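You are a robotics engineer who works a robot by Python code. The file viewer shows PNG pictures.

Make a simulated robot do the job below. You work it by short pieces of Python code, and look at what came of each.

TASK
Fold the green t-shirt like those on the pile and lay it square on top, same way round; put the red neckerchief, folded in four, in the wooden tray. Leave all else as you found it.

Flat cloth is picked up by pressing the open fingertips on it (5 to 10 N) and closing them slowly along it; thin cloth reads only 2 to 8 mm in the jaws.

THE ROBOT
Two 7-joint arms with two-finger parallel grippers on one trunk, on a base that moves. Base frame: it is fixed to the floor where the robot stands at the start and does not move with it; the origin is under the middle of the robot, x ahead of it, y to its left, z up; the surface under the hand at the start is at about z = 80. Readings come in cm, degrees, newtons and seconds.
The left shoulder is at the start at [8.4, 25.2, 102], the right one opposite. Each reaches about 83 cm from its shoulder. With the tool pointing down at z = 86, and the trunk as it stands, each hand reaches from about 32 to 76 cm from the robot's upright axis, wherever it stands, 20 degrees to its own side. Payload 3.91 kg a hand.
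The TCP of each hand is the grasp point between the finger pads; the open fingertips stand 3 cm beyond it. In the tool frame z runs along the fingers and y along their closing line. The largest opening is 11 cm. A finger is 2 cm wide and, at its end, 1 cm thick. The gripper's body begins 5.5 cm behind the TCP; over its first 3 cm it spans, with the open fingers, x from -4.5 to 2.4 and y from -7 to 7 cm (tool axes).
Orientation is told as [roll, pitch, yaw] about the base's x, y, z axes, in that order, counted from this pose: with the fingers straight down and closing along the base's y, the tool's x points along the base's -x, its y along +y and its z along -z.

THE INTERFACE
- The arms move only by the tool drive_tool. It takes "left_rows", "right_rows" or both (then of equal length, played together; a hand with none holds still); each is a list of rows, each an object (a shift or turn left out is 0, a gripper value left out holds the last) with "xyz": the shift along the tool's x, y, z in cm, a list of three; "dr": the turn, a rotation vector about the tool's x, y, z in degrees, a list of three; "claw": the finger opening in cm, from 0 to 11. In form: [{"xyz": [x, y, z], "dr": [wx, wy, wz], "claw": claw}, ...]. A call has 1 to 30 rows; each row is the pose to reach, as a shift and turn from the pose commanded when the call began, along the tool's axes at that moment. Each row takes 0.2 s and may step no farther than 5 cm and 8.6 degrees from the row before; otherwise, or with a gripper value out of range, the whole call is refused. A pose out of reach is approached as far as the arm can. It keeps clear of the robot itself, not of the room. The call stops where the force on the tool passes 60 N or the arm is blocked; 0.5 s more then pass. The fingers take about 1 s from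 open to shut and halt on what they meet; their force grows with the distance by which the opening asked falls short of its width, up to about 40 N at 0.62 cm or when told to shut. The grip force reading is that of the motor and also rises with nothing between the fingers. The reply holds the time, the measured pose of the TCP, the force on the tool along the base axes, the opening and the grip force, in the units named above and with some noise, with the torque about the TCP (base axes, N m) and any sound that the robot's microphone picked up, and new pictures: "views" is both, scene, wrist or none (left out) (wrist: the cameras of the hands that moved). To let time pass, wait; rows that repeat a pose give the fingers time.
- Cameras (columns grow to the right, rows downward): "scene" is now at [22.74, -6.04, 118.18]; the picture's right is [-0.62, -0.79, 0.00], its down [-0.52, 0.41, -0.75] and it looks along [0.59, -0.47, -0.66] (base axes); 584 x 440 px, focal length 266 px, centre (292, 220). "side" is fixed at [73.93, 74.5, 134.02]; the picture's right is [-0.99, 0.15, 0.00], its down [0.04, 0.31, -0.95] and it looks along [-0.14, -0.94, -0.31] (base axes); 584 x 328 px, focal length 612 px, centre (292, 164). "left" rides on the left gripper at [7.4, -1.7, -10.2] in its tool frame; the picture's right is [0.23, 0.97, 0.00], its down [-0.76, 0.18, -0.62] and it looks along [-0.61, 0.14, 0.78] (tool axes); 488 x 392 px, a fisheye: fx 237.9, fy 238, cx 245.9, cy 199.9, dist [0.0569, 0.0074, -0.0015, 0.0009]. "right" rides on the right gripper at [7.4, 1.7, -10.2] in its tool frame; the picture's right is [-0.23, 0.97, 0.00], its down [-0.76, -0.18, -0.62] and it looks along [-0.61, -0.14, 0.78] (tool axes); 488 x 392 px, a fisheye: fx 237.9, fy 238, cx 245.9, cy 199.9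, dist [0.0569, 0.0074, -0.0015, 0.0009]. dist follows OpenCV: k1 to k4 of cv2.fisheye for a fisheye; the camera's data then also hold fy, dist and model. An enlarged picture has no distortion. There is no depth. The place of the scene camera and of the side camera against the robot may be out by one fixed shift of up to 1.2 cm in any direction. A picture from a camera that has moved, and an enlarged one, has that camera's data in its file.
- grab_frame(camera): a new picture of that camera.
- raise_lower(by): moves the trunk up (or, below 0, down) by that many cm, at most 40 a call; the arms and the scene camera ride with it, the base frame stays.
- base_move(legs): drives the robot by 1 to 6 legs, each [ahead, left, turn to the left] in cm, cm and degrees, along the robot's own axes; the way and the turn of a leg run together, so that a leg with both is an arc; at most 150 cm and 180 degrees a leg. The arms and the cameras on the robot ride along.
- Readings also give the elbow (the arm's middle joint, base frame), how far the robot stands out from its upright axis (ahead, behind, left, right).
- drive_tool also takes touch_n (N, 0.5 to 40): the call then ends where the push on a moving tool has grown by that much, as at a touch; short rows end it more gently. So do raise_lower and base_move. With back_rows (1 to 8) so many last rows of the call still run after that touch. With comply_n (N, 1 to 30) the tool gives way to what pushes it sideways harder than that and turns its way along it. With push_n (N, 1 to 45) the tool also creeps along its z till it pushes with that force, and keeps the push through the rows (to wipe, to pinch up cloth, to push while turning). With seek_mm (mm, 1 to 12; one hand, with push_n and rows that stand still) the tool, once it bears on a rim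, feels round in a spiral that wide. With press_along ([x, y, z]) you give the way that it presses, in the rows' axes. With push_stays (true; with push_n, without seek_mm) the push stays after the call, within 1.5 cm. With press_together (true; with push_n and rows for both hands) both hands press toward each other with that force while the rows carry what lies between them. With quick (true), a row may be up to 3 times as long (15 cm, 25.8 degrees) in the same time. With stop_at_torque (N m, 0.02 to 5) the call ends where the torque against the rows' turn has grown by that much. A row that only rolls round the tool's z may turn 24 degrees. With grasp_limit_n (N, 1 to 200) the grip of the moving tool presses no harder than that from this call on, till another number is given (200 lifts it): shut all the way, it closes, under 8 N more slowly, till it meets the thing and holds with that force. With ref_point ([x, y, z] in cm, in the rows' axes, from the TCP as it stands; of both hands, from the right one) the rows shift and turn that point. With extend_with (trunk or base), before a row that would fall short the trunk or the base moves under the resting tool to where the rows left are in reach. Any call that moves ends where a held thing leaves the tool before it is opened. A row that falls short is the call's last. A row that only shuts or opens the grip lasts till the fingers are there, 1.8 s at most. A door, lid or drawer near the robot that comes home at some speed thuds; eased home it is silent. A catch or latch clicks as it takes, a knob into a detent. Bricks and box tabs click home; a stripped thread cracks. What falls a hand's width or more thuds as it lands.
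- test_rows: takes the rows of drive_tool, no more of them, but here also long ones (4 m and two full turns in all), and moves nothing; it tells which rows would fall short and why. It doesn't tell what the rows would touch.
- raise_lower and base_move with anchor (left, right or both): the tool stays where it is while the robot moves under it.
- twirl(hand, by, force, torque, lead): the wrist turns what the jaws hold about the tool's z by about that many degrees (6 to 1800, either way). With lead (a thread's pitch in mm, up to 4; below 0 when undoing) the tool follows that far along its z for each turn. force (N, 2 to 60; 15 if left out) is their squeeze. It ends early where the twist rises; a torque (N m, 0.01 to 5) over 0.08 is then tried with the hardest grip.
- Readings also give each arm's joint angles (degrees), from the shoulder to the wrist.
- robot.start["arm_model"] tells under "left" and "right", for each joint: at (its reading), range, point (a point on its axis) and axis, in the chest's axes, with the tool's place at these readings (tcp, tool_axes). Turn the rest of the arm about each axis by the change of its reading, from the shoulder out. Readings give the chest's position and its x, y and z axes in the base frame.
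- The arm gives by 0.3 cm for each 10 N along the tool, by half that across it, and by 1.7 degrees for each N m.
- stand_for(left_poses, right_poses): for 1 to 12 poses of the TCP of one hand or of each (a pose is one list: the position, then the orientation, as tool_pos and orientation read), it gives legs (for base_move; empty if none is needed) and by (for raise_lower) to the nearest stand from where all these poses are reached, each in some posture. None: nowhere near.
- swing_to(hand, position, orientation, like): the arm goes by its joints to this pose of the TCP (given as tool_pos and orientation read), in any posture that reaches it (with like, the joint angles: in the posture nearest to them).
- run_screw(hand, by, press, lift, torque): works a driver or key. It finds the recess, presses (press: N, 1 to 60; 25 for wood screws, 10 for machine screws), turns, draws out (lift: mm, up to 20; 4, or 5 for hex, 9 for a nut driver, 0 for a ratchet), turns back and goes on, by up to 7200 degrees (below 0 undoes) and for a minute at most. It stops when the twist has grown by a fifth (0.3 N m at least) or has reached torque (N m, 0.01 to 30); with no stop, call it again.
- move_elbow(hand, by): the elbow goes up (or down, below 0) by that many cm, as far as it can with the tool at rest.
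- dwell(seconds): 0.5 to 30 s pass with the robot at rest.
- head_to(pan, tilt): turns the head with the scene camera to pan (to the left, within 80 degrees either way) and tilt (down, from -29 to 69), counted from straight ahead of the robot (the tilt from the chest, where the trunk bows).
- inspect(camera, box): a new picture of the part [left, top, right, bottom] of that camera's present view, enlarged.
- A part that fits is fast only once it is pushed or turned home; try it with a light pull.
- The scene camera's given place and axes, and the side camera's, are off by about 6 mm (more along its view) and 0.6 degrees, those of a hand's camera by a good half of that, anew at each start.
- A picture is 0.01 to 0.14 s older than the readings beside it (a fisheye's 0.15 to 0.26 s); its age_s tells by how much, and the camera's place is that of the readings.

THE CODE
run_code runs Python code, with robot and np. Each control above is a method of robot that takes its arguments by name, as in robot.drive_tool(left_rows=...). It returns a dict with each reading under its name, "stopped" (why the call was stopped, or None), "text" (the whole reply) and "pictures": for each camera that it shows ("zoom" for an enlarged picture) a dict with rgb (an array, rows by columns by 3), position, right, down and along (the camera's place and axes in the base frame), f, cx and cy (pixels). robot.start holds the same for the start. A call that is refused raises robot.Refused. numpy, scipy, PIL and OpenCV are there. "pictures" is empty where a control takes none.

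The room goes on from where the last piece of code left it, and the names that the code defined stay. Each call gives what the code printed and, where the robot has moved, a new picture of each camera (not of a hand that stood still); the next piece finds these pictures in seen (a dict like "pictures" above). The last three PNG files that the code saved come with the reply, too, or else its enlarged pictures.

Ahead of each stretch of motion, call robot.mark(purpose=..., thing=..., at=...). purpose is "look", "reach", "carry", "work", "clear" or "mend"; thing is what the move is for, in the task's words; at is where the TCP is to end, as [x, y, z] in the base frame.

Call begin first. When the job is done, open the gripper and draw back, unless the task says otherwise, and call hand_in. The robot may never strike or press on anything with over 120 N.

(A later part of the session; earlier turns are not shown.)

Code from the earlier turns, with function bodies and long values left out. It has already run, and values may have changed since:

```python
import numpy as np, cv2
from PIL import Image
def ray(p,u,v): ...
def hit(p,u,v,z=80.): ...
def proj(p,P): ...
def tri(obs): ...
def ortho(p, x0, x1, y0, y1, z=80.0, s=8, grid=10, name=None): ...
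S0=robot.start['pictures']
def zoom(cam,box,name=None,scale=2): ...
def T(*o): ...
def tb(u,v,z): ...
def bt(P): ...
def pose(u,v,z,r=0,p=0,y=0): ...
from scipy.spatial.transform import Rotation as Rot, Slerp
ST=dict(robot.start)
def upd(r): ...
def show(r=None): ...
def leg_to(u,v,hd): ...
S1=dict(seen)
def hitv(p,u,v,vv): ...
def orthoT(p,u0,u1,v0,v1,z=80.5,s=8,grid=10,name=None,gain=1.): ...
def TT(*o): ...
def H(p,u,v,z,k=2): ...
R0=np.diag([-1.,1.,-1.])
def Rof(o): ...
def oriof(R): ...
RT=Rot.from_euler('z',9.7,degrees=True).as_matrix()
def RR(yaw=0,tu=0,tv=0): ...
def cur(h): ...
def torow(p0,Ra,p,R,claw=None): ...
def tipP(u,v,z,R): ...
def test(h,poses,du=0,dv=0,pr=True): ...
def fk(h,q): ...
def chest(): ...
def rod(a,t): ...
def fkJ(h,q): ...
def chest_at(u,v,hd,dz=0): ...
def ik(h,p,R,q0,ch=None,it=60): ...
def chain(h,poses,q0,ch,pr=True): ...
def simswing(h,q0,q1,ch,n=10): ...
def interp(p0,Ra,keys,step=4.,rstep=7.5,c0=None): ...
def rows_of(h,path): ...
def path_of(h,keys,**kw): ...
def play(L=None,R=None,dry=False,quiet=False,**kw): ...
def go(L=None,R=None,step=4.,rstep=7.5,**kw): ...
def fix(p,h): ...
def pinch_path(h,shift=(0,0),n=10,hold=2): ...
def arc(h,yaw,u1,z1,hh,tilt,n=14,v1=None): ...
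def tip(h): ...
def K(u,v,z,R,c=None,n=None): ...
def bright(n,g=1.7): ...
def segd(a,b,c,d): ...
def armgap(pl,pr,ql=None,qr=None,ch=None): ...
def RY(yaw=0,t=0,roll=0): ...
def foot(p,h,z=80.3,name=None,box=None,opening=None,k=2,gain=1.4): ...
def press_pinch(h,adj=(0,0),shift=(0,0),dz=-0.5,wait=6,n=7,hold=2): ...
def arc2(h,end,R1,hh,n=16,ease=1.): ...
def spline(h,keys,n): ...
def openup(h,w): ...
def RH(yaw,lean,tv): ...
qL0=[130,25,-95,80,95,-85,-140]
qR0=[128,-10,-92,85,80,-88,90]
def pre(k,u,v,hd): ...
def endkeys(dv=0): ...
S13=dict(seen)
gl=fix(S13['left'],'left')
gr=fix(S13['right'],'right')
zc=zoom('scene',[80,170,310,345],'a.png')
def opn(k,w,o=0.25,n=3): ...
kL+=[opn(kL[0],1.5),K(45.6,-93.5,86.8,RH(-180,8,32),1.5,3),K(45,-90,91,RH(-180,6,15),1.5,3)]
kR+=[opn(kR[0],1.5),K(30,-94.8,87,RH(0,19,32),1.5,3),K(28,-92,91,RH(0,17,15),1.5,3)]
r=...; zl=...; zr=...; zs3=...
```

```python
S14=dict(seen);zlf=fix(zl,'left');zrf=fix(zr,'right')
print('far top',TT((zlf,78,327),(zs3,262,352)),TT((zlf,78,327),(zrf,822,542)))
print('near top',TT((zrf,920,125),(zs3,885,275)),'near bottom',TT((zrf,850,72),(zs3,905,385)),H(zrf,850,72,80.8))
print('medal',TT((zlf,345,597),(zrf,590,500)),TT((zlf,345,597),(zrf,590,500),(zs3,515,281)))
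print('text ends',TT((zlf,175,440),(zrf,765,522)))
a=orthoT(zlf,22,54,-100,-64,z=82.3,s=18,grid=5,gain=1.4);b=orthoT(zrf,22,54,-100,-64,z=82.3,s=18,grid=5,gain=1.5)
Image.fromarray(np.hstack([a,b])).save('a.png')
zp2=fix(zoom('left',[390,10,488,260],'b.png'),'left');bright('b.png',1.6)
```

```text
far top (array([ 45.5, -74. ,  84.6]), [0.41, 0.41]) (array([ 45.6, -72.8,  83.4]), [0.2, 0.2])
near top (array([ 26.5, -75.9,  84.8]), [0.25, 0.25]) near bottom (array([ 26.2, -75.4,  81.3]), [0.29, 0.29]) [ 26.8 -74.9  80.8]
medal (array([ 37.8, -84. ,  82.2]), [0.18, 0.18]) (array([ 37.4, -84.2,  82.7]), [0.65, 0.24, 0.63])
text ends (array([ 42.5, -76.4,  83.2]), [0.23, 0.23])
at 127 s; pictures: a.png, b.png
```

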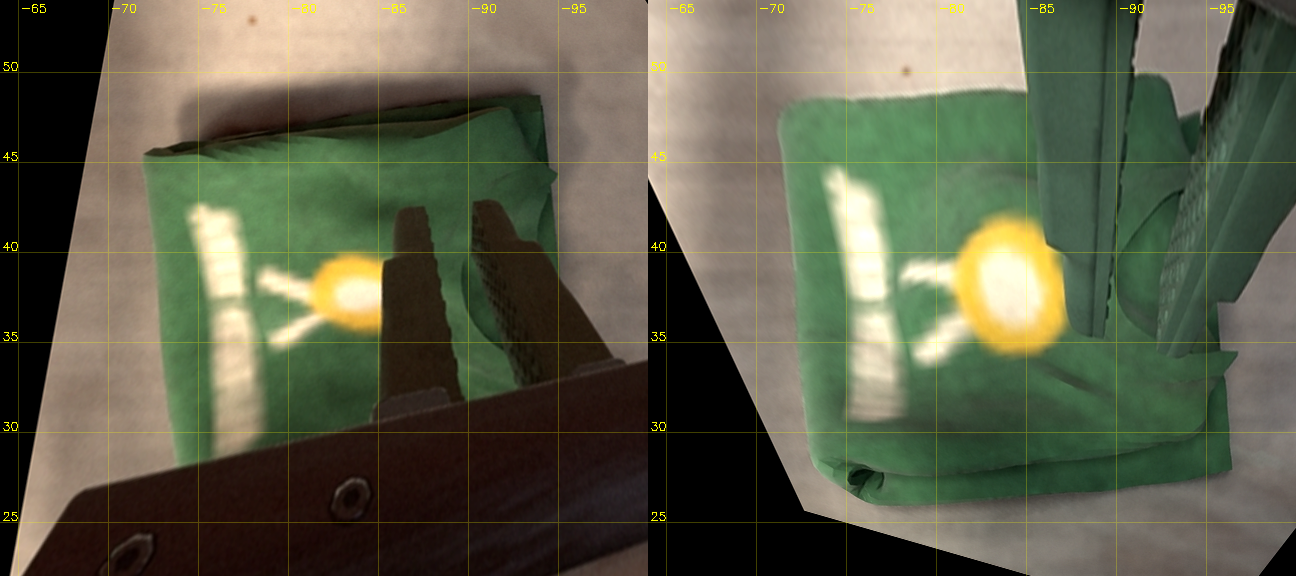

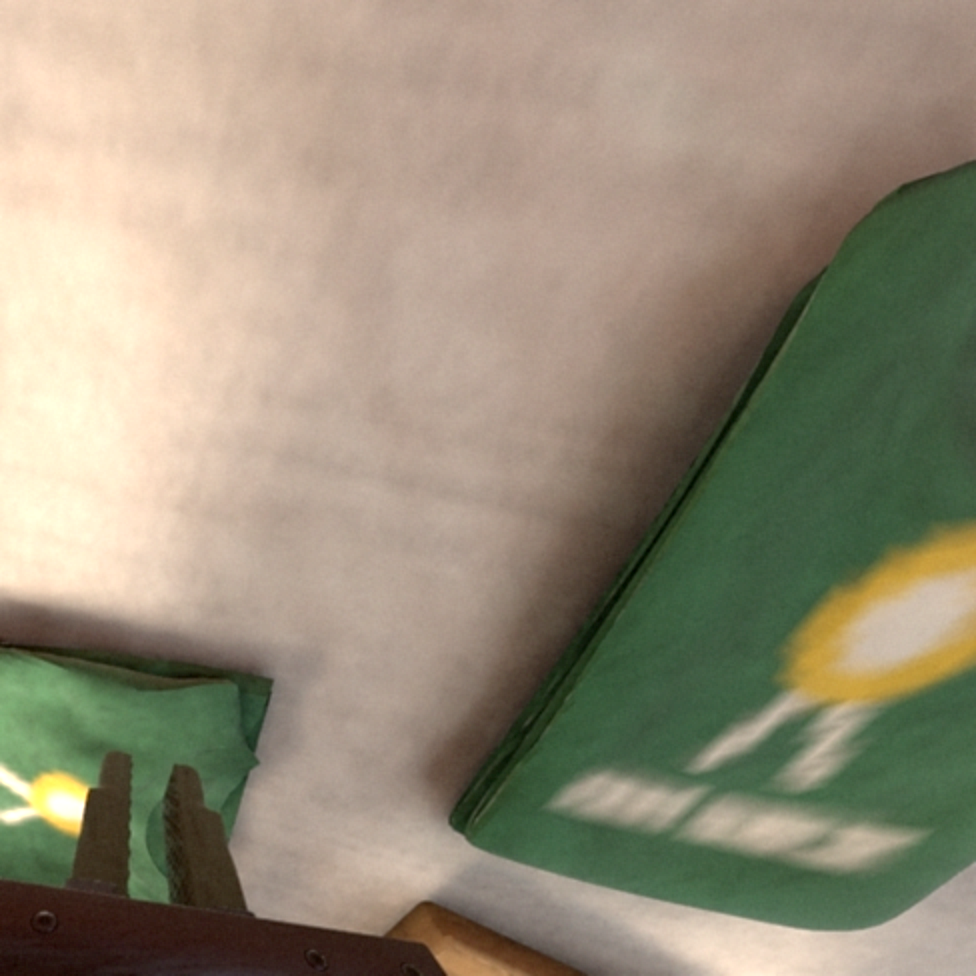

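```python
def E(ax,a): return Rot.from_euler(ax,a,degrees=True).as_matrix()
def pair(cu,cv,z,ang,T,half=6.5,spL=8,spR=12,claw=None,n=None,dzR=.3):
    l=np.array([-np.sin(np.radians(ang)),np.cos(np.radians(ang))])
    RL=RT@E('z',ang)@E('y',-T)@E('x',-spL)@E('z',-90)@R0;Rr=RT@E('z',ang)@E('y',-T)@E('x',spR)@E('z',90)@R0
    return K(cu+half*l[0],cv+half*l[1],z,RL,claw,n),K(cu-half*l[0],cv-half*l[1],z+dzR,Rr,claw,n)
def lat(ch,k):
    w=k[0]-19*k[1][:,2];c,C=ch;f=C[:2,0]/np.linalg.norm(C[:2,0]);d=w[:2]-c[:2]
    return np.array([d@f+6.7,d@np.array([-f[1],f[0]]),w[2]]).round(0)
for B in((-14,-76,9.7-8),(-14,-80,9.7-3)):
    ch=chest_at(*B);ql,qr=qL0,qR0;print(B)
    for a in[(36.4,-75,80.6,-85.4,10,6.5,3,15),(38,-78,91,-85.4,12,6.5,3,15),(42,-81,100,-75,20,6.5,5,13),(47,-81,105,-45,30,6.5,9,10),(52,-80,107,-10,38,6.5,10,10),(54,-80,107,10,40,6.5,10,10)]:
        l,r_=pair(*a);print(a[:4],lat(ch,l),lat(ch,r_),end=' ');ql,qr=armgap(l,r_,ql,qr,ch)
for B in((-15,-103,9.7-10),(-15,-106,9.7-5)):
    ch=chest_at(*B);print(B)
    for a in[(63,-115,106,4.4,40,6.5,10,10),(55,-115.6,98,4.4,45,6.5,10,10),(47,-116.2,87,4.4,52,6.5,10,10)]:
        l,r_=pair(*a);print(a[:4],lat(ch,l),lat(ch,r_),end=' ');ql,qr=armgap(l,r_,ql,qr,ch)
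for nm,S,q in(('S1 right',S1['right'],[(75,163),(10,235)]),('S0 right',S0['right'],[(75,163)])):
    print(nm,[bt(hit(S,*x,0.)).round(0) for x in q])
print('right leg foot',bt(hit(S0['scene'],425,227,0.)).round(1),'left leg foot',bt(hit(S0['scene'],284,422,0.)).round(1))
```

```text
(-14, -76, 1.6999999999999993)
(36.4, -75, 80.6, -85.4) [ 57.  14. 102.] [ 37.   9. 102.] err 0.0 0.0 [ 125.   29.  -92.   90.   96.  -80. -107.] [ 136.   -3. -101.  102.   84.  -86.   91.] fore-fore 18.5 foreL-handR 18.2 handL-foreR 19.8 hand-hand 13.9
(38, -78, 91, -85.4) [ 58.  12. 112.] [ 39.   7. 112.] err 0.0 0.0 [ 135.   23.  -90.   80.  106.  -86. -110.] [147.   3. -95. 101.  95. -92.  82.] fore-fore 18.1 foreL-handR 17.7 handL-foreR 19.8 hand-hand 13.9
(42, -81, 100, -75) [ 61.  13. 121.] [ 43.   5. 120.] err 0.0 0.0 [ 140.   19.  -84.   66.  110.  -89. -107.] [ 155.    5.  -94.   91.   99. -100.   57.] fore-fore 18.4 foreL-handR 18.1 handL-foreR 19.8 hand-hand 13.9
(47, -81, 105, -45) [ 59.  18. 124.] [ 46.   2. 124.] err 0.0 0.0 [137.  27. -73.  74.  98. -84. -79.] [153.   8. -90.  85.  87. -99.  18.] fore-fore 20.3 foreL-handR 19.9 handL-foreR 20.1 hand-hand 14.0
(52, -80, 107, -10) [ 53.  16. 124.] [ 52.  -4. 124.] err 0.0 0.0 [138.  30. -73.  88.  76. -85. -38.] [141.  14. -76.  79.  72. -87. -27.] fore-fore 20.6 foreL-handR 20.3 handL-foreR 20.4 hand-hand 14.0
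(54, -80, 107, 10) [ 52.  11. 124.] [ 58.  -8. 124.] err 0.0 0.0 [144.  26. -81.  89.  70. -90. -14.] [135.  13. -67.  68.  75. -79. -57.] fore-fore 20.6 foreL-handR 20.3 handL-foreR 20.4 hand-hand 14.0
(-14, -80, 6.699999999999999)
(36.4, -75, 80.6, -85.4) [ 57.  13. 102.] [ 38.  10. 102.] err 0.0 0.0 [ 125.   27.  -92.   87.   97.  -81. -113.] [ 136.   -4. -102.  100.   85.  -87.   95.] fore-fore 17.6 foreL-handR 17.5 handL-foreR 19.8 hand-hand 13.9
(38, -78, 91, -85.4) [ 59.  10. 112.] [ 39.   8. 112.] err 0.0 0.0 [ 135.   21.  -90.   78.  107.  -86. -115.] [147.   2. -96.  99.  96. -93.  86.] fore-fore 17.2 foreL-handR 16.9 handL-foreR 19.8 hand-hand 13.9
(42, -81, 100, -75) [ 62.  12. 121.] [ 43.   6. 120.] err 0.0 0.0 [ 140.   16.  -84.   62.  111.  -89. -113.] [ 155.    4.  -95.   90.  101. -101.   62.] fore-fore 17.5 foreL-handR 17.3 handL-foreR 19.8 hand-hand 13.9
(47, -81, 105, -45) [ 60.  17. 124.] [ 46.   2. 124.] err 0.0 0.0 [137.  24. -73.  69. 100. -84. -85.] [ 155.    9.  -91.   85.   88. -100.   22.] fore-fore 20.3 foreL-handR 19.9 handL-foreR 20.1 hand-hand 14.0
(52, -80, 107, -10) [ 54.  16. 124.] [ 52.  -5. 124.] err 0.0 0.0 [137.  28. -72.  85.  77. -83. -43.] [142.  15. -78.  82.  72. -88. -21.] fore-fore 20.6 foreL-handR 20.3 handL-foreR 20.4 hand-hand 14.0
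(54, -80, 107, 10) [ 52.  11. 124.] [ 57.  -9. 124.] err 0.0 0.0 [142.  24. -79.  87.  70. -89. -19.] [136.  16. -69.  72.  74. -80. -50.] fore-fore 20.6 foreL-handR 20.3 handL-foreR 20.4 hand-hand 14.0
(-15, -103, -0.3000000000000007)
(63, -115, 106, 4.4) [ 63.   8. 123.] [ 68. -11. 123.] err 0.0 0.2 [137.   7. -74.  50.  61. -81. -38.] [141.  -8. -66.  11.  80. -69. -90.] fore-fore 20.6 foreL-handR 20.3 handL-foreR 20.4 hand-hand 14.0
(55, -115.6, 98, 4.4) [ 54.   6. 113.] [ 59. -14. 114.] err 0.0 0.0 [133.  19. -83.  87.  55. -83. -11.] [123.  23. -68.  79.  65. -69. -54.] fore-fore 20.6 foreL-handR 20.3 handL-foreR 20.4 hand-hand 14.0
(47, -116.2, 87, 4.4) [ 44.   4. 100.] [ 50. -16. 101.] err 0.0 0.0 [128.  20. -99. 109.  38. -85.  14.] [108.  38. -73. 109.  43. -61. -35.] fore-fore 20.6 foreL-handR 20.3 handL-foreR 20.4 hand-hand 14.0
(-15, -106, 4.699999999999999)
(63, -115, 106, 4.4) [ 63.   6. 123.] [ 67. -14. 123.] err 0.0 0.0 [138.   2. -74.  45.  64. -78. -42.] [136.   6. -64.  37.  71. -74. -74.] fore-fore 20.6 foreL-handR 20.3 handL-foreR 20.4 hand-hand 14.0
(55, -115.6, 98, 4.4) [ 54.   4. 113.] [ 57. -16. 114.] err 0.0 0.0 [131.  16. -82.  85.  55. -81. -15.] [122.  28. -68.  86.  62. -72. -48.] fore-fore 20.6 foreL-handR 20.3 handL-foreR 20.4 hand-hand 14.0
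(47, -116.2, 87, 4.4) [ 44.   3. 100.] [ 48. -18. 101.] err 0.0 0.0 [126.  19. -96. 108.  37. -84.  10.] [107.  41. -73. 114.  40. -65. -29.] fore-fore 20.6 foreL-handR 20.3 handL-foreR 20.4 hand-hand 14.0
S1 right [array([  38., -222.,    0.]), array([  80., -359.,    0.])]
S0 right [array([   5., -140.,    0.])]
right leg foot [   7.6 -141.5    0. ] left leg foot [ 4.7 -3.7  0. ]
at 127 s; pictures: none, as the robot has not moved
```

```python
B=(-14,-77,9.7-7)
hl,hr=pair(36.4,-74.3,88,-85.4,9,6.5,3,15,claw=5,n=7)
kL=[pre(hl,*B)];kR=[pre(hr,*B)]
dl,dr=pair(36.4,-74.3,80.6,-85.4,9,6.5,3,15,claw=5,n=3)
print(bt(kL[0][0]),bt(kR[0][0]))
r=go(kL+[pre(dl,*B)],kR+[pre(dr,*B)],dry=True)
if 'every row' in r['text']:
    robot.mark(purpose='reach',thing='green t-shirt (fold edge)',at=hl[0].tolist())
    r=go(kL,kR,quiet=True)
    r=upd(robot.base_move(legs=[leg_to(*B)]));show()
    gl=robot.grab_frame(camera='left')['pictures']['left'];gr=robot.grab_frame(camera='right')['pictures']['right']
    Image.fromarray(np.hstack([orthoT(fix(gl,'left'),22,54,-100,-64,z=81.8,s=16,grid=5,gain=1.4),orthoT(fix(gr,'right'),22,54,-100,-64,z=82,s=16,grid=5,gain=1.6)])).save('c.png')
```

```text
[ 43.44000385 -91.48442415  90.95900424] [ 29.51091173 -91.13503126  91.16210103]
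10 rows: every row is in reach
TEXT ["left joints allow a turn about the tool's z of: [60.0, -300.0]", "right joints allow a turn about the tool's z of: [80.0, -260.0]"]
t 131.0 stopped None
left uvz [ 43.09 -73.75  90.99] ori [9.4, -3.1, -166.5] F [-0.1, 0.0, 0.1] open 5.04 grip 0.0 q [137.0, 29.0, -96.8, 88.5, 107.3, -82.0, -110.2]
right uvz [ 29.16 -74.75  91.24] ori [-9.8, -14.9, 17.0] F [-0.1, 0.0, -0.3] open 4.98 grip 0.1 q [134.7, -2.5, -88.0, 99.8, 85.4, -99.0, 87.9]
base uv [-14.1 -77.1] 2.6 chest [44.1, -94.11, 103.89] bow 34.2
at 131 s; pictures: scene, right, left, side, c.png
```

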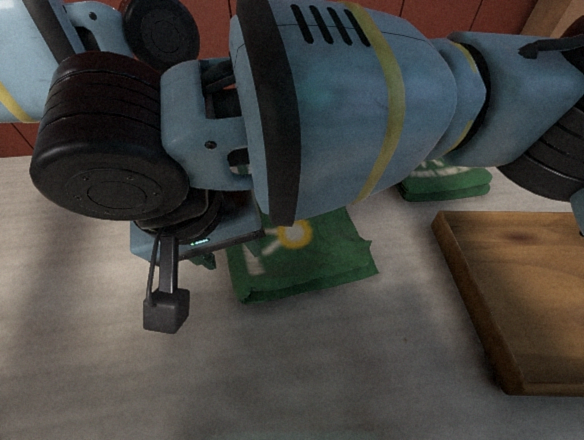

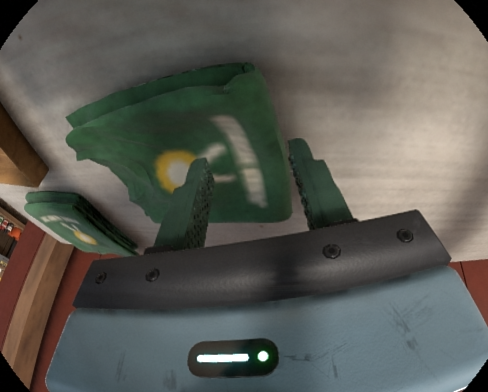

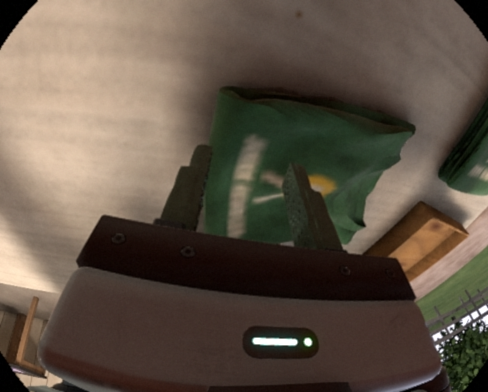

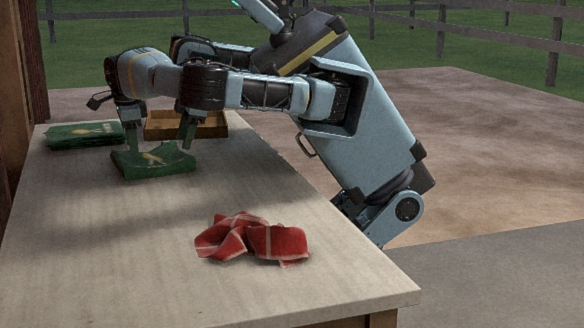

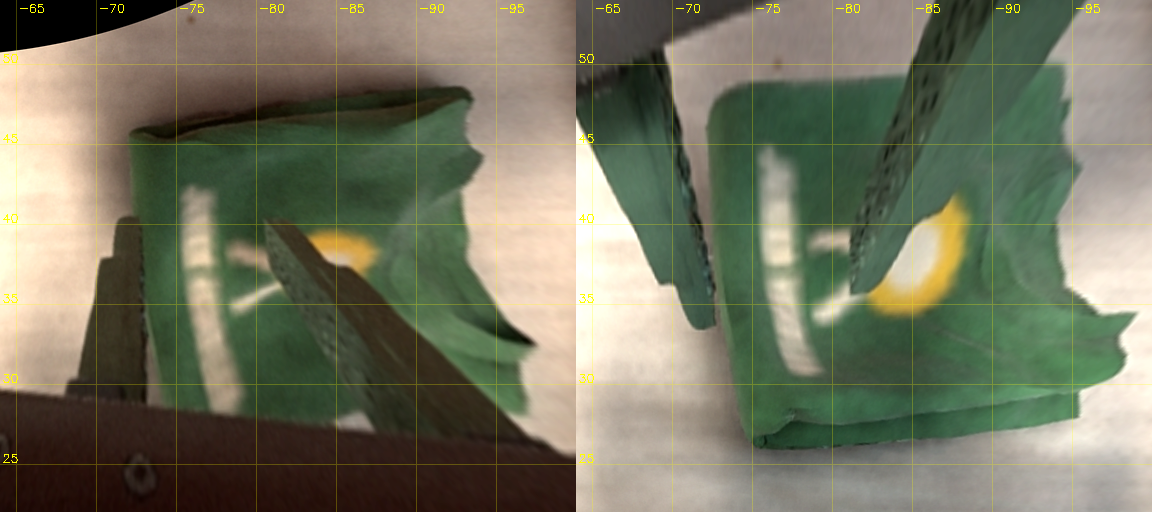

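```python
l,r_=pair(36.4,-74.5,81.7,-84.2,5,6.5,3,15,claw=5,n=5)
hold=lambda k,n:(k[0],k[1],None,n)
robot.mark(purpose='reach',thing='green t-shirt (fold edge)',at=l[0].tolist())
r=go([l],[r_],quiet=True)
r=go([hold(l,6)],[hold(r_,6)],push_n=7)
print(tip('left'),tip('right'))
zl=zoom('left',[160,70,350,260],'a.png');zr=zoom('right',[150,60,340,250],'b.png');bright('a.png',1.8);bright('b.png',1.8)
```

```text
TEXT ["left joints allow a turn about the tool's z of: [60.0, -300.0]", "right joints allow a turn about the tool's z of: [90.0, -260.0]"]
t 135.0 stopped None
left uvz [ 42.96 -73.64  83.51] ori [5.2, -2.9, -164.8] F [0.1, 0.6, 3.9] open 5.04 grip 0.0 q [131.6, 27.0, -101.3, 88.7, 101.1, -78.2, -107.2]
right uvz [ 29.34 -75.02  83.93] ori [-5.2, -14.9, 16.7] F [-0.2, -0.2, 3.5] open 5.01 grip 0.2 q [126.6, 0.5, -93.1, 103.4, 76.7, -91.4, 89.4]
base uv [-14.1 -77. ] 2.6 chest [44.05, -94.0, 103.91] bow 34.2
TEXT ["left joints allow a turn about the tool's z of: [60.0, -300.0]", "right joints allow a turn about the tool's z of: [90.0, -260.0]"]
[ 42.83208595 -73.9256487   80.52617292] [ 30.13570237 -75.19220613  81.04280342]
at 135 s; pictures: scene, right, left, side, a.png, b.png
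```

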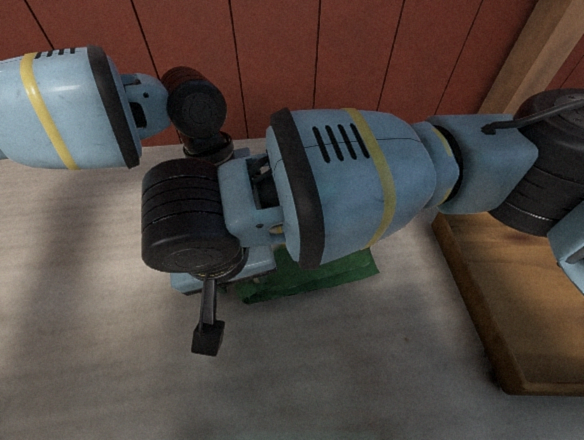

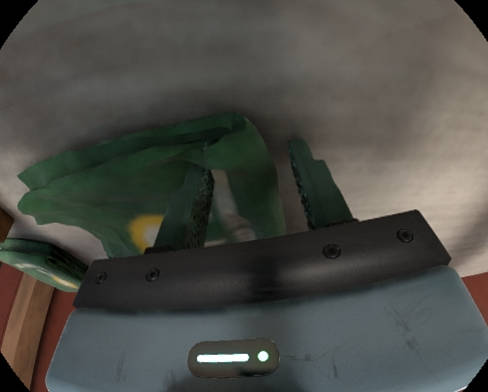

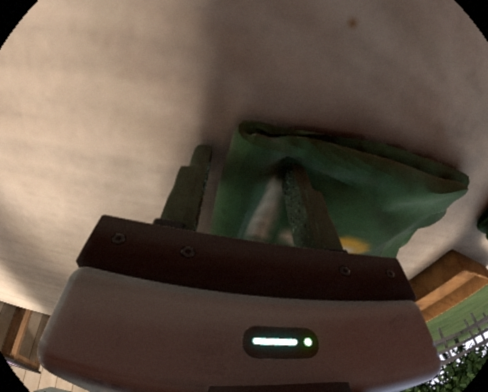

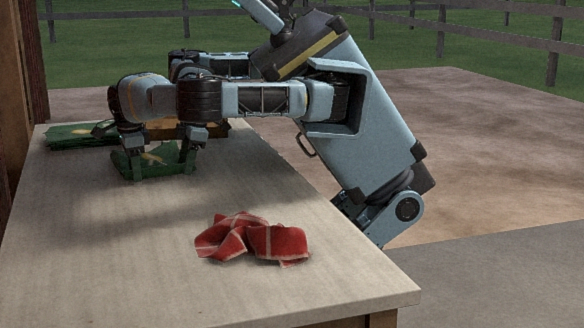

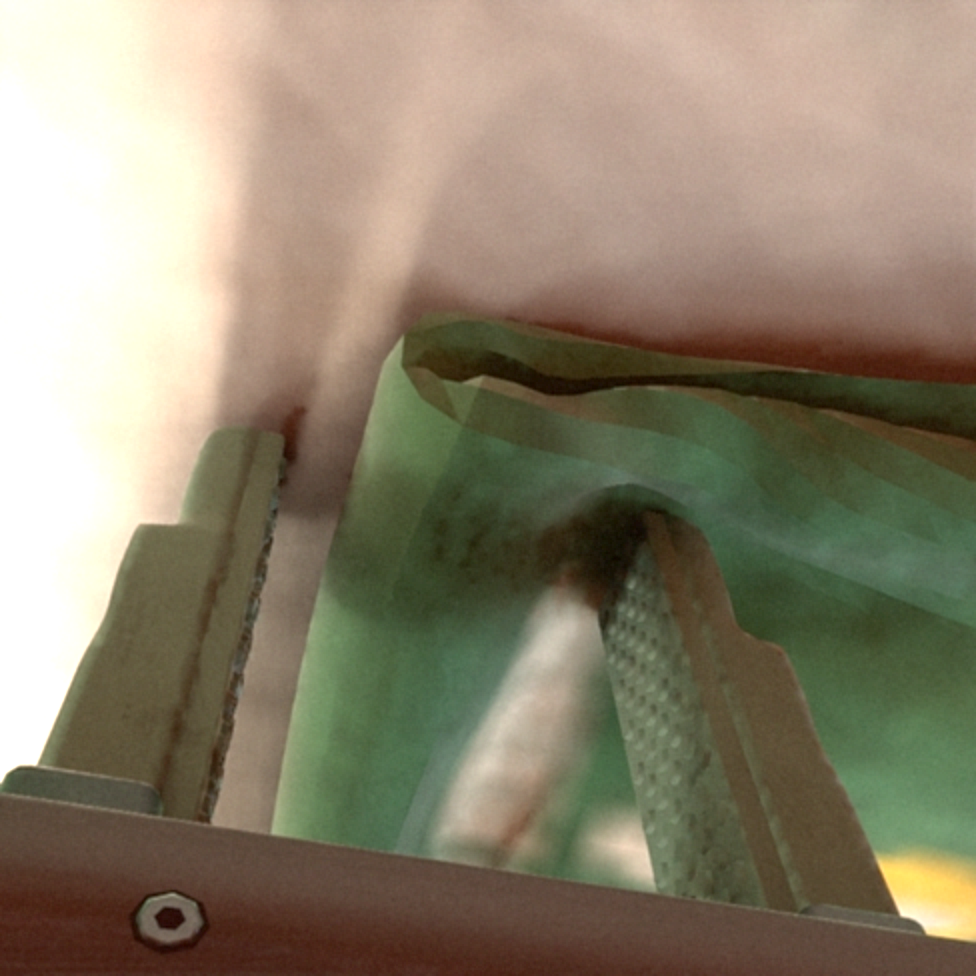

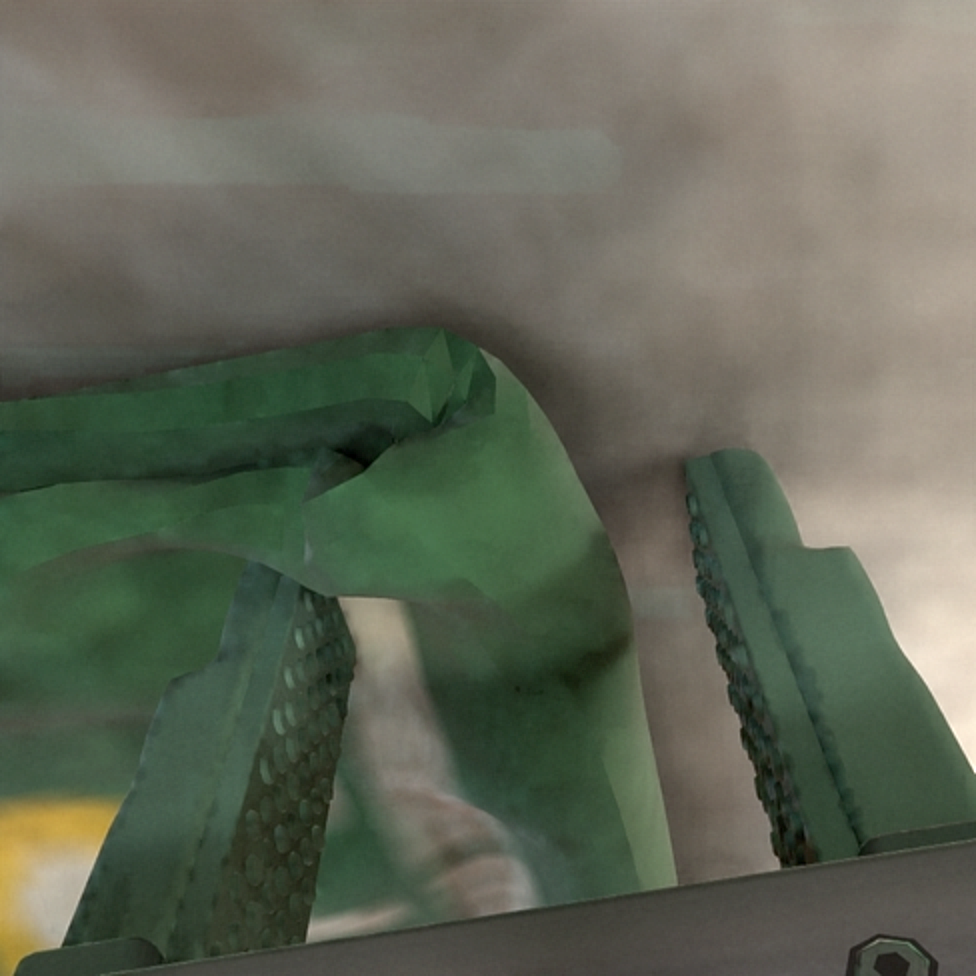

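```python
robot.mark(purpose='work',thing='green t-shirt (grip the fold edge)',at=tb(43.1,-75.7,83.6).tolist())
r=play(pinch_path('left',(0.2,-2.1),n=11),pinch_path('right',(0.2,-2.1),n=11),push_n=6)
print(tip('left'),tip('right'))
zl=zoom('left',[160,70,350,260],'a.png');zr=zoom('right',[150,60,340,250],'b.png');bright('a.png',1.8);bright('b.png',1.8)
zs3=zoom('side',[95,125,225,200],'c.png');bright('c.png',1.8)
```

```text
t 138.1 stopped None
left uvz [ 43.06 -75.67  83.65] ori [5.0, -2.6, -164.9] F [-1.8, 1.1, 6.5] open 0.78 grip 28.6 q [131.2, 23.7, -100.6, 86.2, 100.9, -78.6, -106.3]
right uvz [ 29.58 -76.94  84.18] ori [-4.8, -15.0, 16.7] F [0.6, 2.2, 7.3] open 0.78 grip 25.9 q [126.6, 4.1, -92.7, 106.3, 76.5, -91.2, 88.6]
base uv [-14.1 -77. ] 2.6 chest [43.98, -93.98, 103.92] bow 34.1
TEXT ["left joints allow a turn about the tool's z of: [60.0, -300.0]", "right joints allow a turn about the tool's z of: [90.0, -260.0]"]
[ 42.94622134 -75.93940863  80.66449244] [ 30.37723267 -77.0985884   81.29238543]
at 139 s; pictures: scene, right, left, side, a.png, b.png, c.png
```

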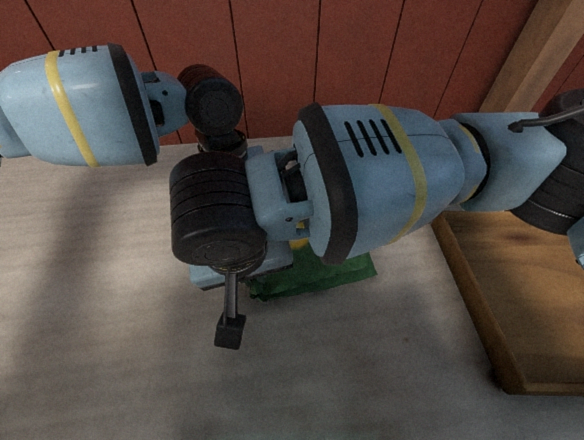

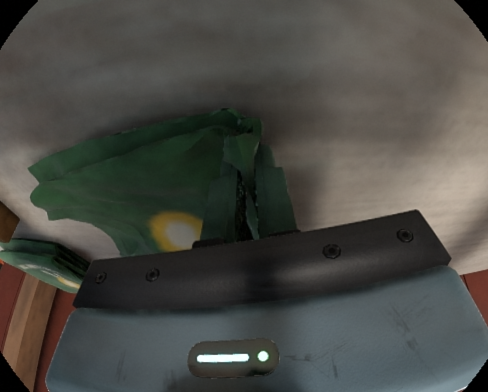

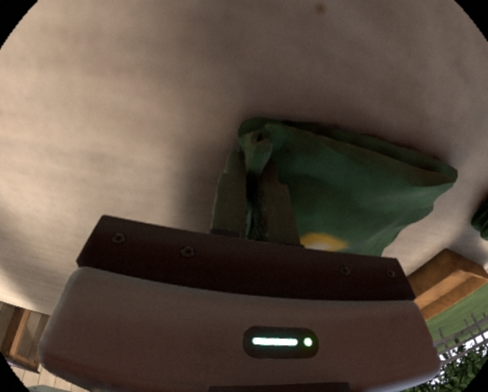

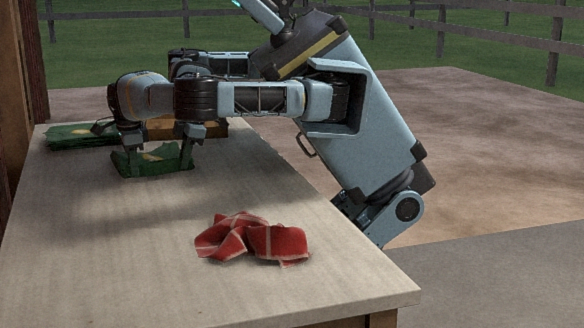

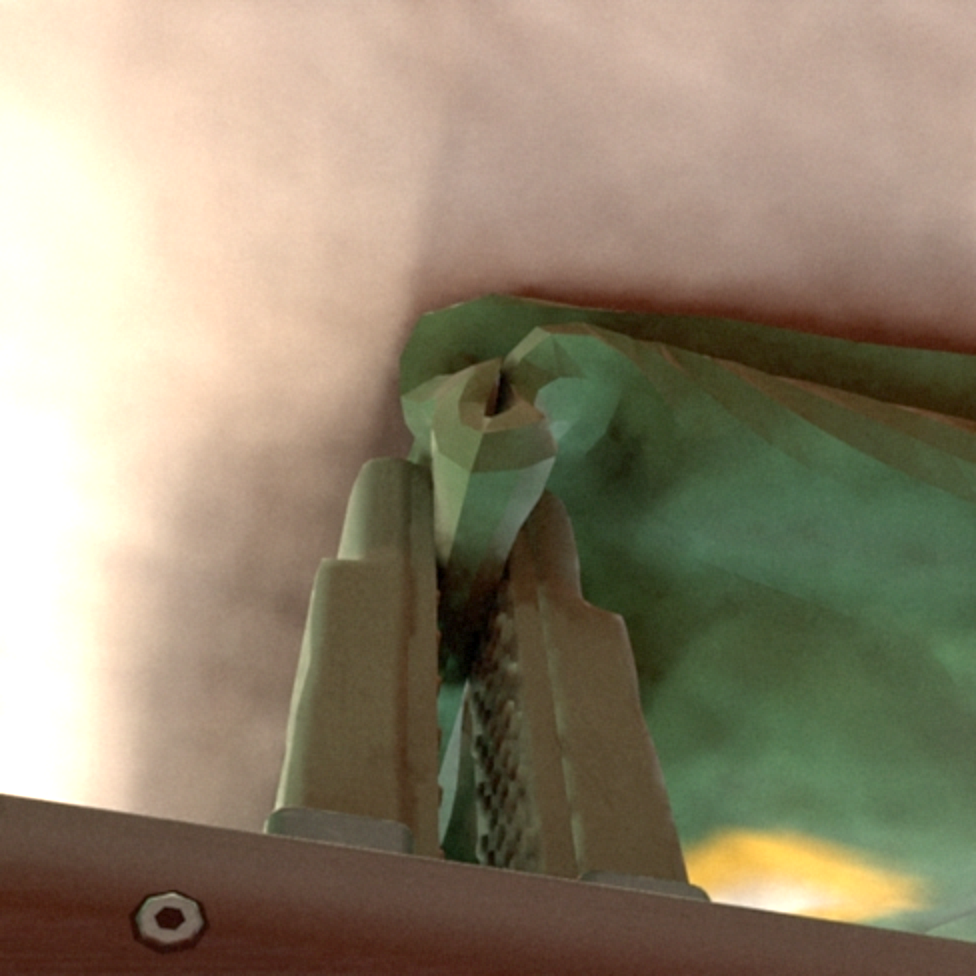

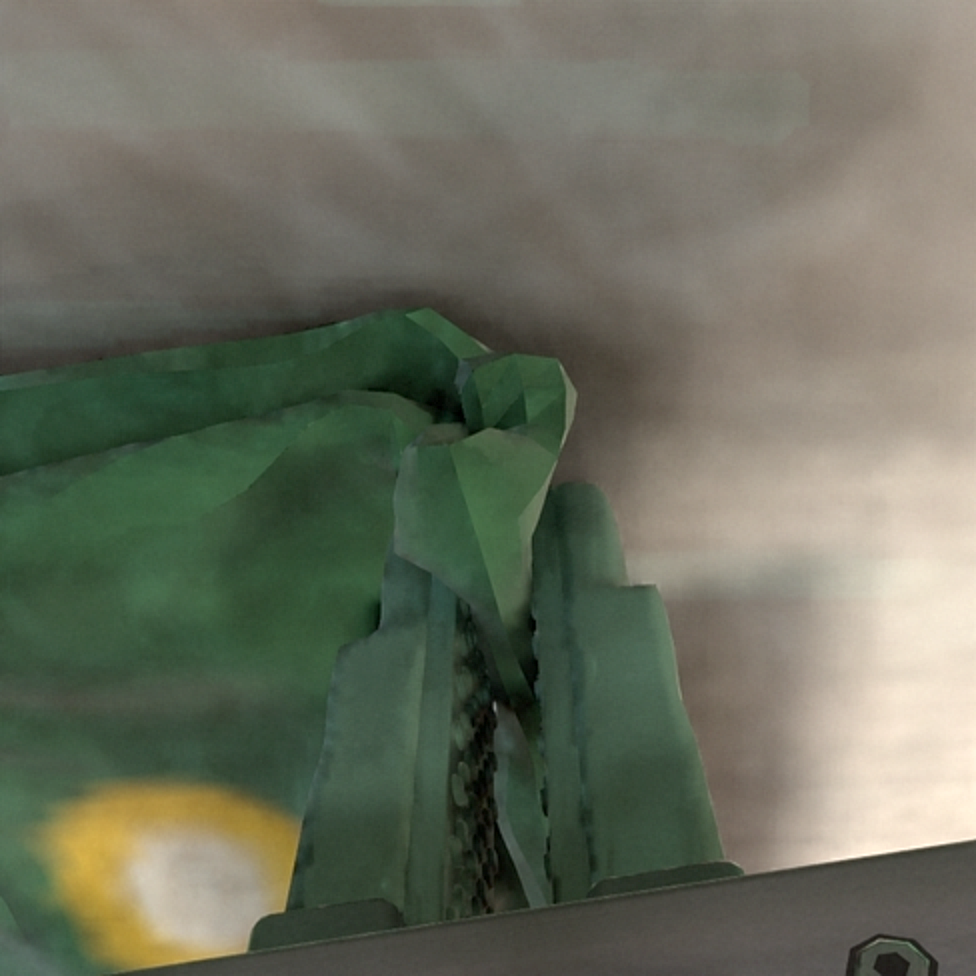

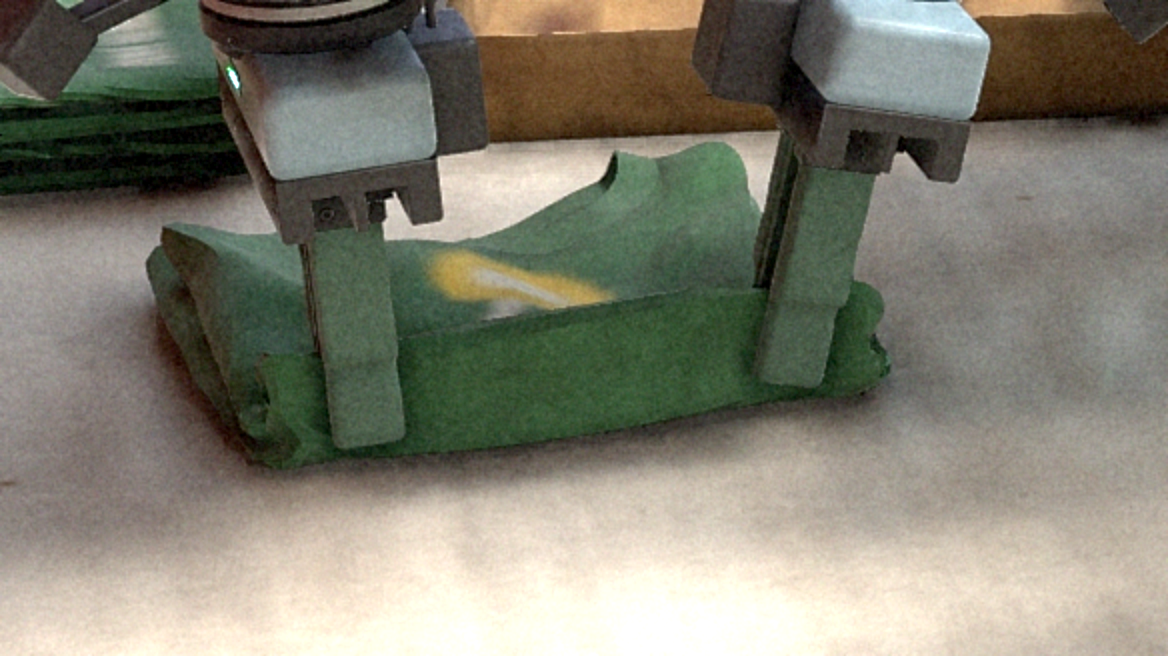

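```python
def pairs(L,n):
    ks=[pair(*a) for a in L];return spline('left',[k[0] for k in ks],n),spline('right',[k[1] for k in ks],n)
AL,AR=pairs([(36.8,-77,84,-84.7,10,6.33,3,15),(37.5,-78.5,92,-84.7,16,6.35,3,15),(40,-80,100,-80,22,6.35,4,14),(43,-81,104,-68,27,6.35,5,13)],13)
r=play(AL,AR,dry=True)
if 'every row' in r['text']:
    robot.mark(purpose='carry',thing='green t-shirt',at=AL[-1][0].tolist())
    r=play(AL,AR)
    zs3=zoom('side',[60,70,240,185],'c.png');bright('c.png',1.8)
```

```text
13 rows: every row is in reach
t 142.3 stopped None
left uvz [ 48.84 -77.33 106.47] ori [26.8, -4.5, -150.6] F [-0.2, 0.4, -0.2] open 0.73 grip 26.7 q [144.2, 23.7, -86.8, 69.3, 114.3, -81.7, -103.0]
right uvz [ 36.12 -82.52 106.57] ori [-27.8, -11.4, 37.8] F [0.1, -0.2, -0.7] open 0.76 grip 25.4 q [154.1, 2.8, -89.2, 86.2, 92.5, -107.4, 46.9]
base uv [-14.1 -77. ] 2.6 chest [44.07, -93.99, 103.91] bow 34.2
TEXT ["left joints allow a turn about the tool's z of: [70.0, -290.0]", "right joints allow a turn about the tool's z of: [120.0, -210.0]"]
at 143 s; pictures: scene, right, left, side, c.png
```

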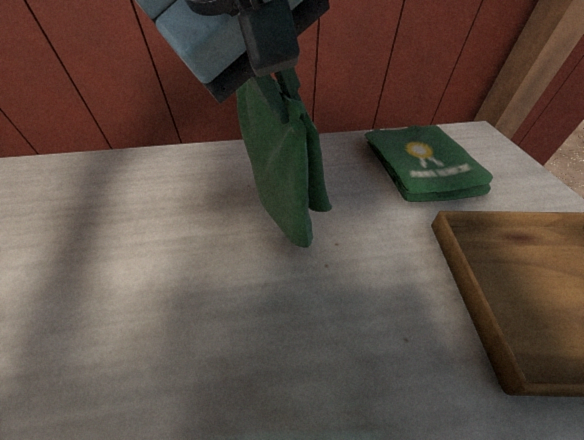

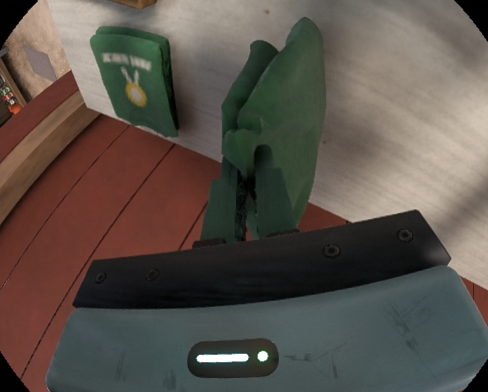

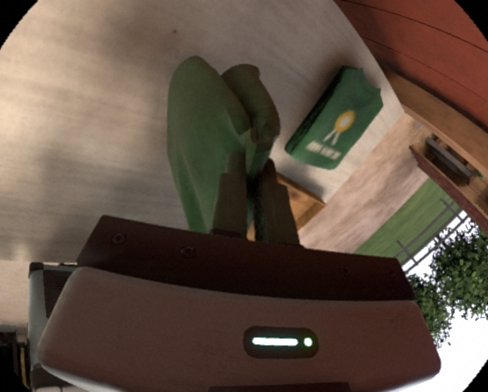

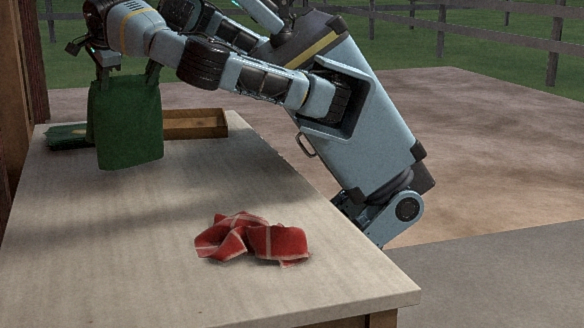

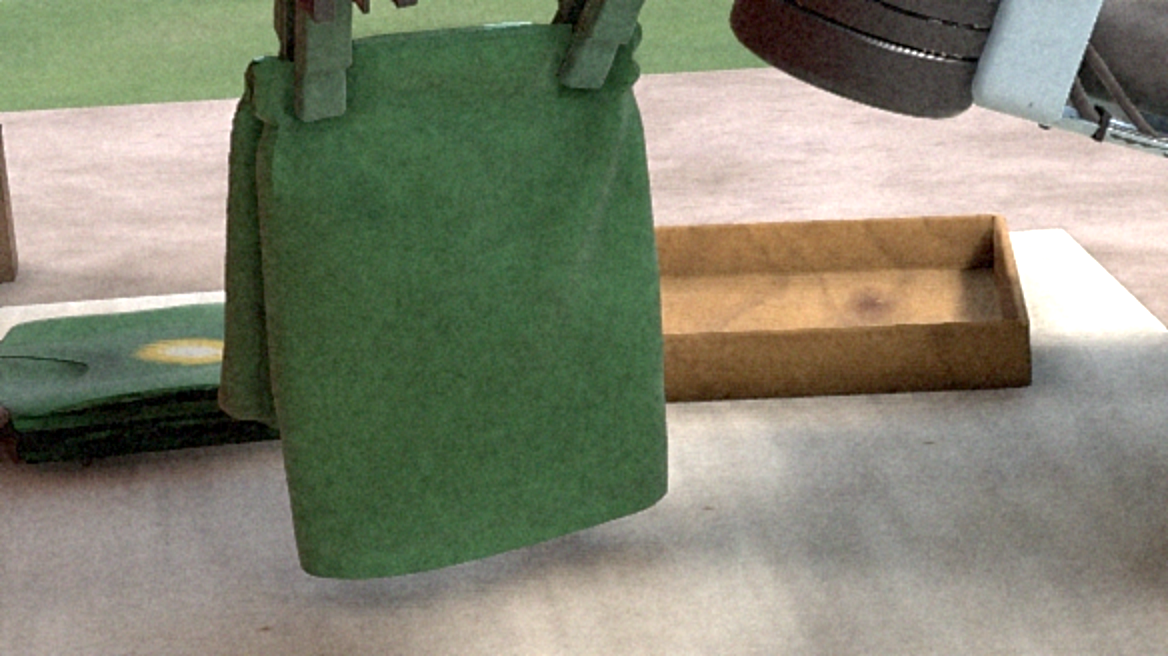

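```python
S15=dict(seen)
Pl=fix(zoom('left',[275,55,395,180],'a.png'),'left');Pr=fix(zoom('right',[75,15,200,145],'b.png'),'right');Ps=zoom('scene',[355,110,505,215],'c.png')
for n in 'abc': bright(n+'.png',1.8)
Image.fromarray(np.hstack([orthoT(P,38,72,-130,-100,z=83.8,s=14,grid=5,gain=1.8) for P in(Pl,Pr,Ps)])).save('c.png')
```

```text
at 144 s; pictures: a.png, b.png, c.png
```

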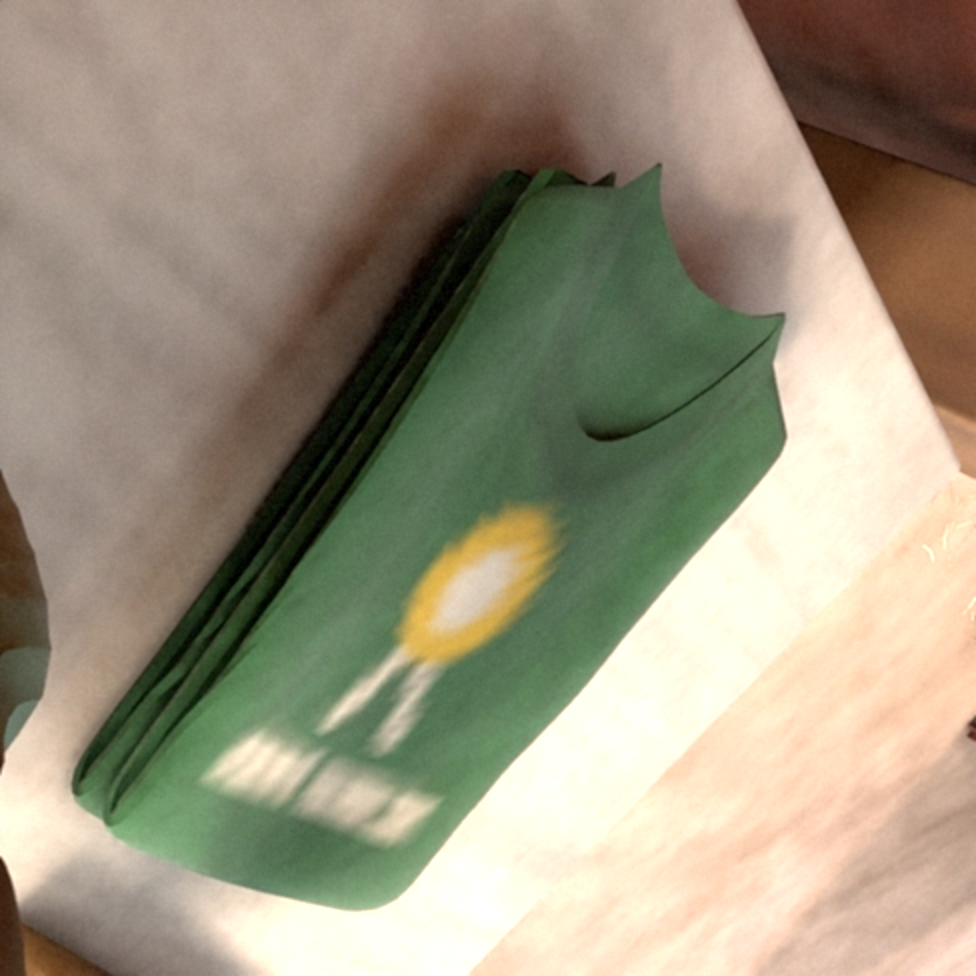

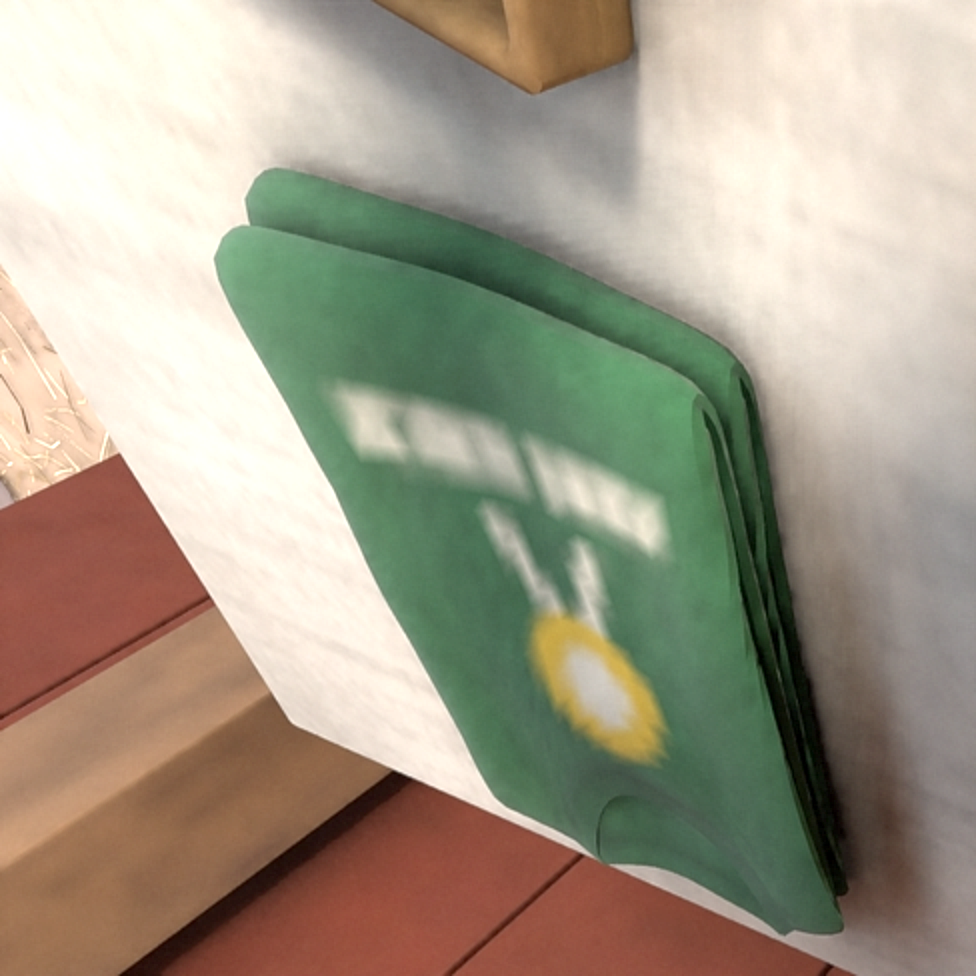

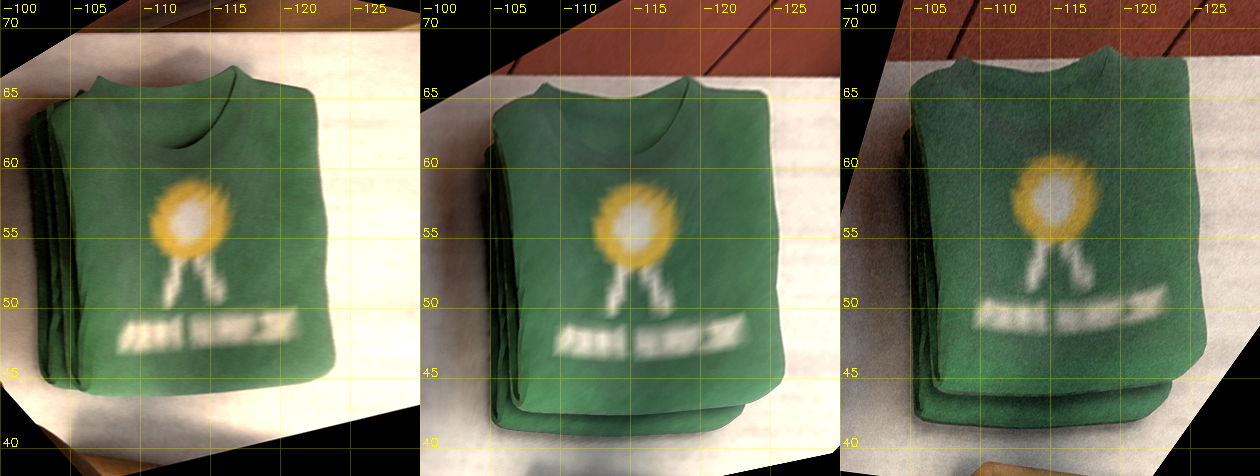

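```python
B=(-13.5,-102,9.7-5)
ks=[pair(47.5,-82,105.5,-45,33,6.35,6,12),pair(52,-85,107,-18,39,6.35,7,11)]
e=pair(59,-114.4,107.5,4.3,44,6.35,8,10);e=(pre(e[0],*B),pre(e[1],*B))
AL=spline('left',[k[0] for k in ks]+[e[0]],14);AR=spline('right',[k[1] for k in ks]+[e[1]],14)
r=play(AL,AR,dry=True)
if 'every row' in r['text']:
    robot.mark(purpose='carry',thing='green t-shirt',at=tb(57,-108,109.5).tolist())
    r=play(AL,AR,quiet=True)
    r=upd(robot.base_move(legs=[leg_to(*B)]));show(r);print(tip('left'),tip('right'))
    zs3=zoom('side',[0,55,190,170],'c.png');bright('c.png',1.8)
```

```text
14 rows: every row is in reach
TEXT ["left joints allow a turn about the tool's z of: [150.0, -190.0]", "right joints allow a turn about the tool's z of: [230.0, -110.0]"]
t 150.9 stopped None
left uvz [  56.25 -108.06  109.6 ] ori [44.2, -5.9, -81.5] F [-0.4, 1.4, 0.0] open 0.73 grip 25.6 q [153.4, 4.9, -101.8, 62.7, 82.7, -70.4, -22.5]
right uvz [  57.33 -121.6   109.82] ori [-44.3, -7.5, 110.9] F [-0.3, 0.4, -0.1] open 0.73 grip 24.7 q [142.4, 25.4, -83.8, 68.7, 84.2, -67.0, -56.8]
base uv [ -13.6 -102.6] 4.4 chest [48.75, -118.6, 103.93] bow 34.1
[  58.33325778 -108.32673911  107.460661  ] [  59.33254555 -120.91632318  107.69129035]
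at 152 s; pictures: scene, right, left, side, c.png
```

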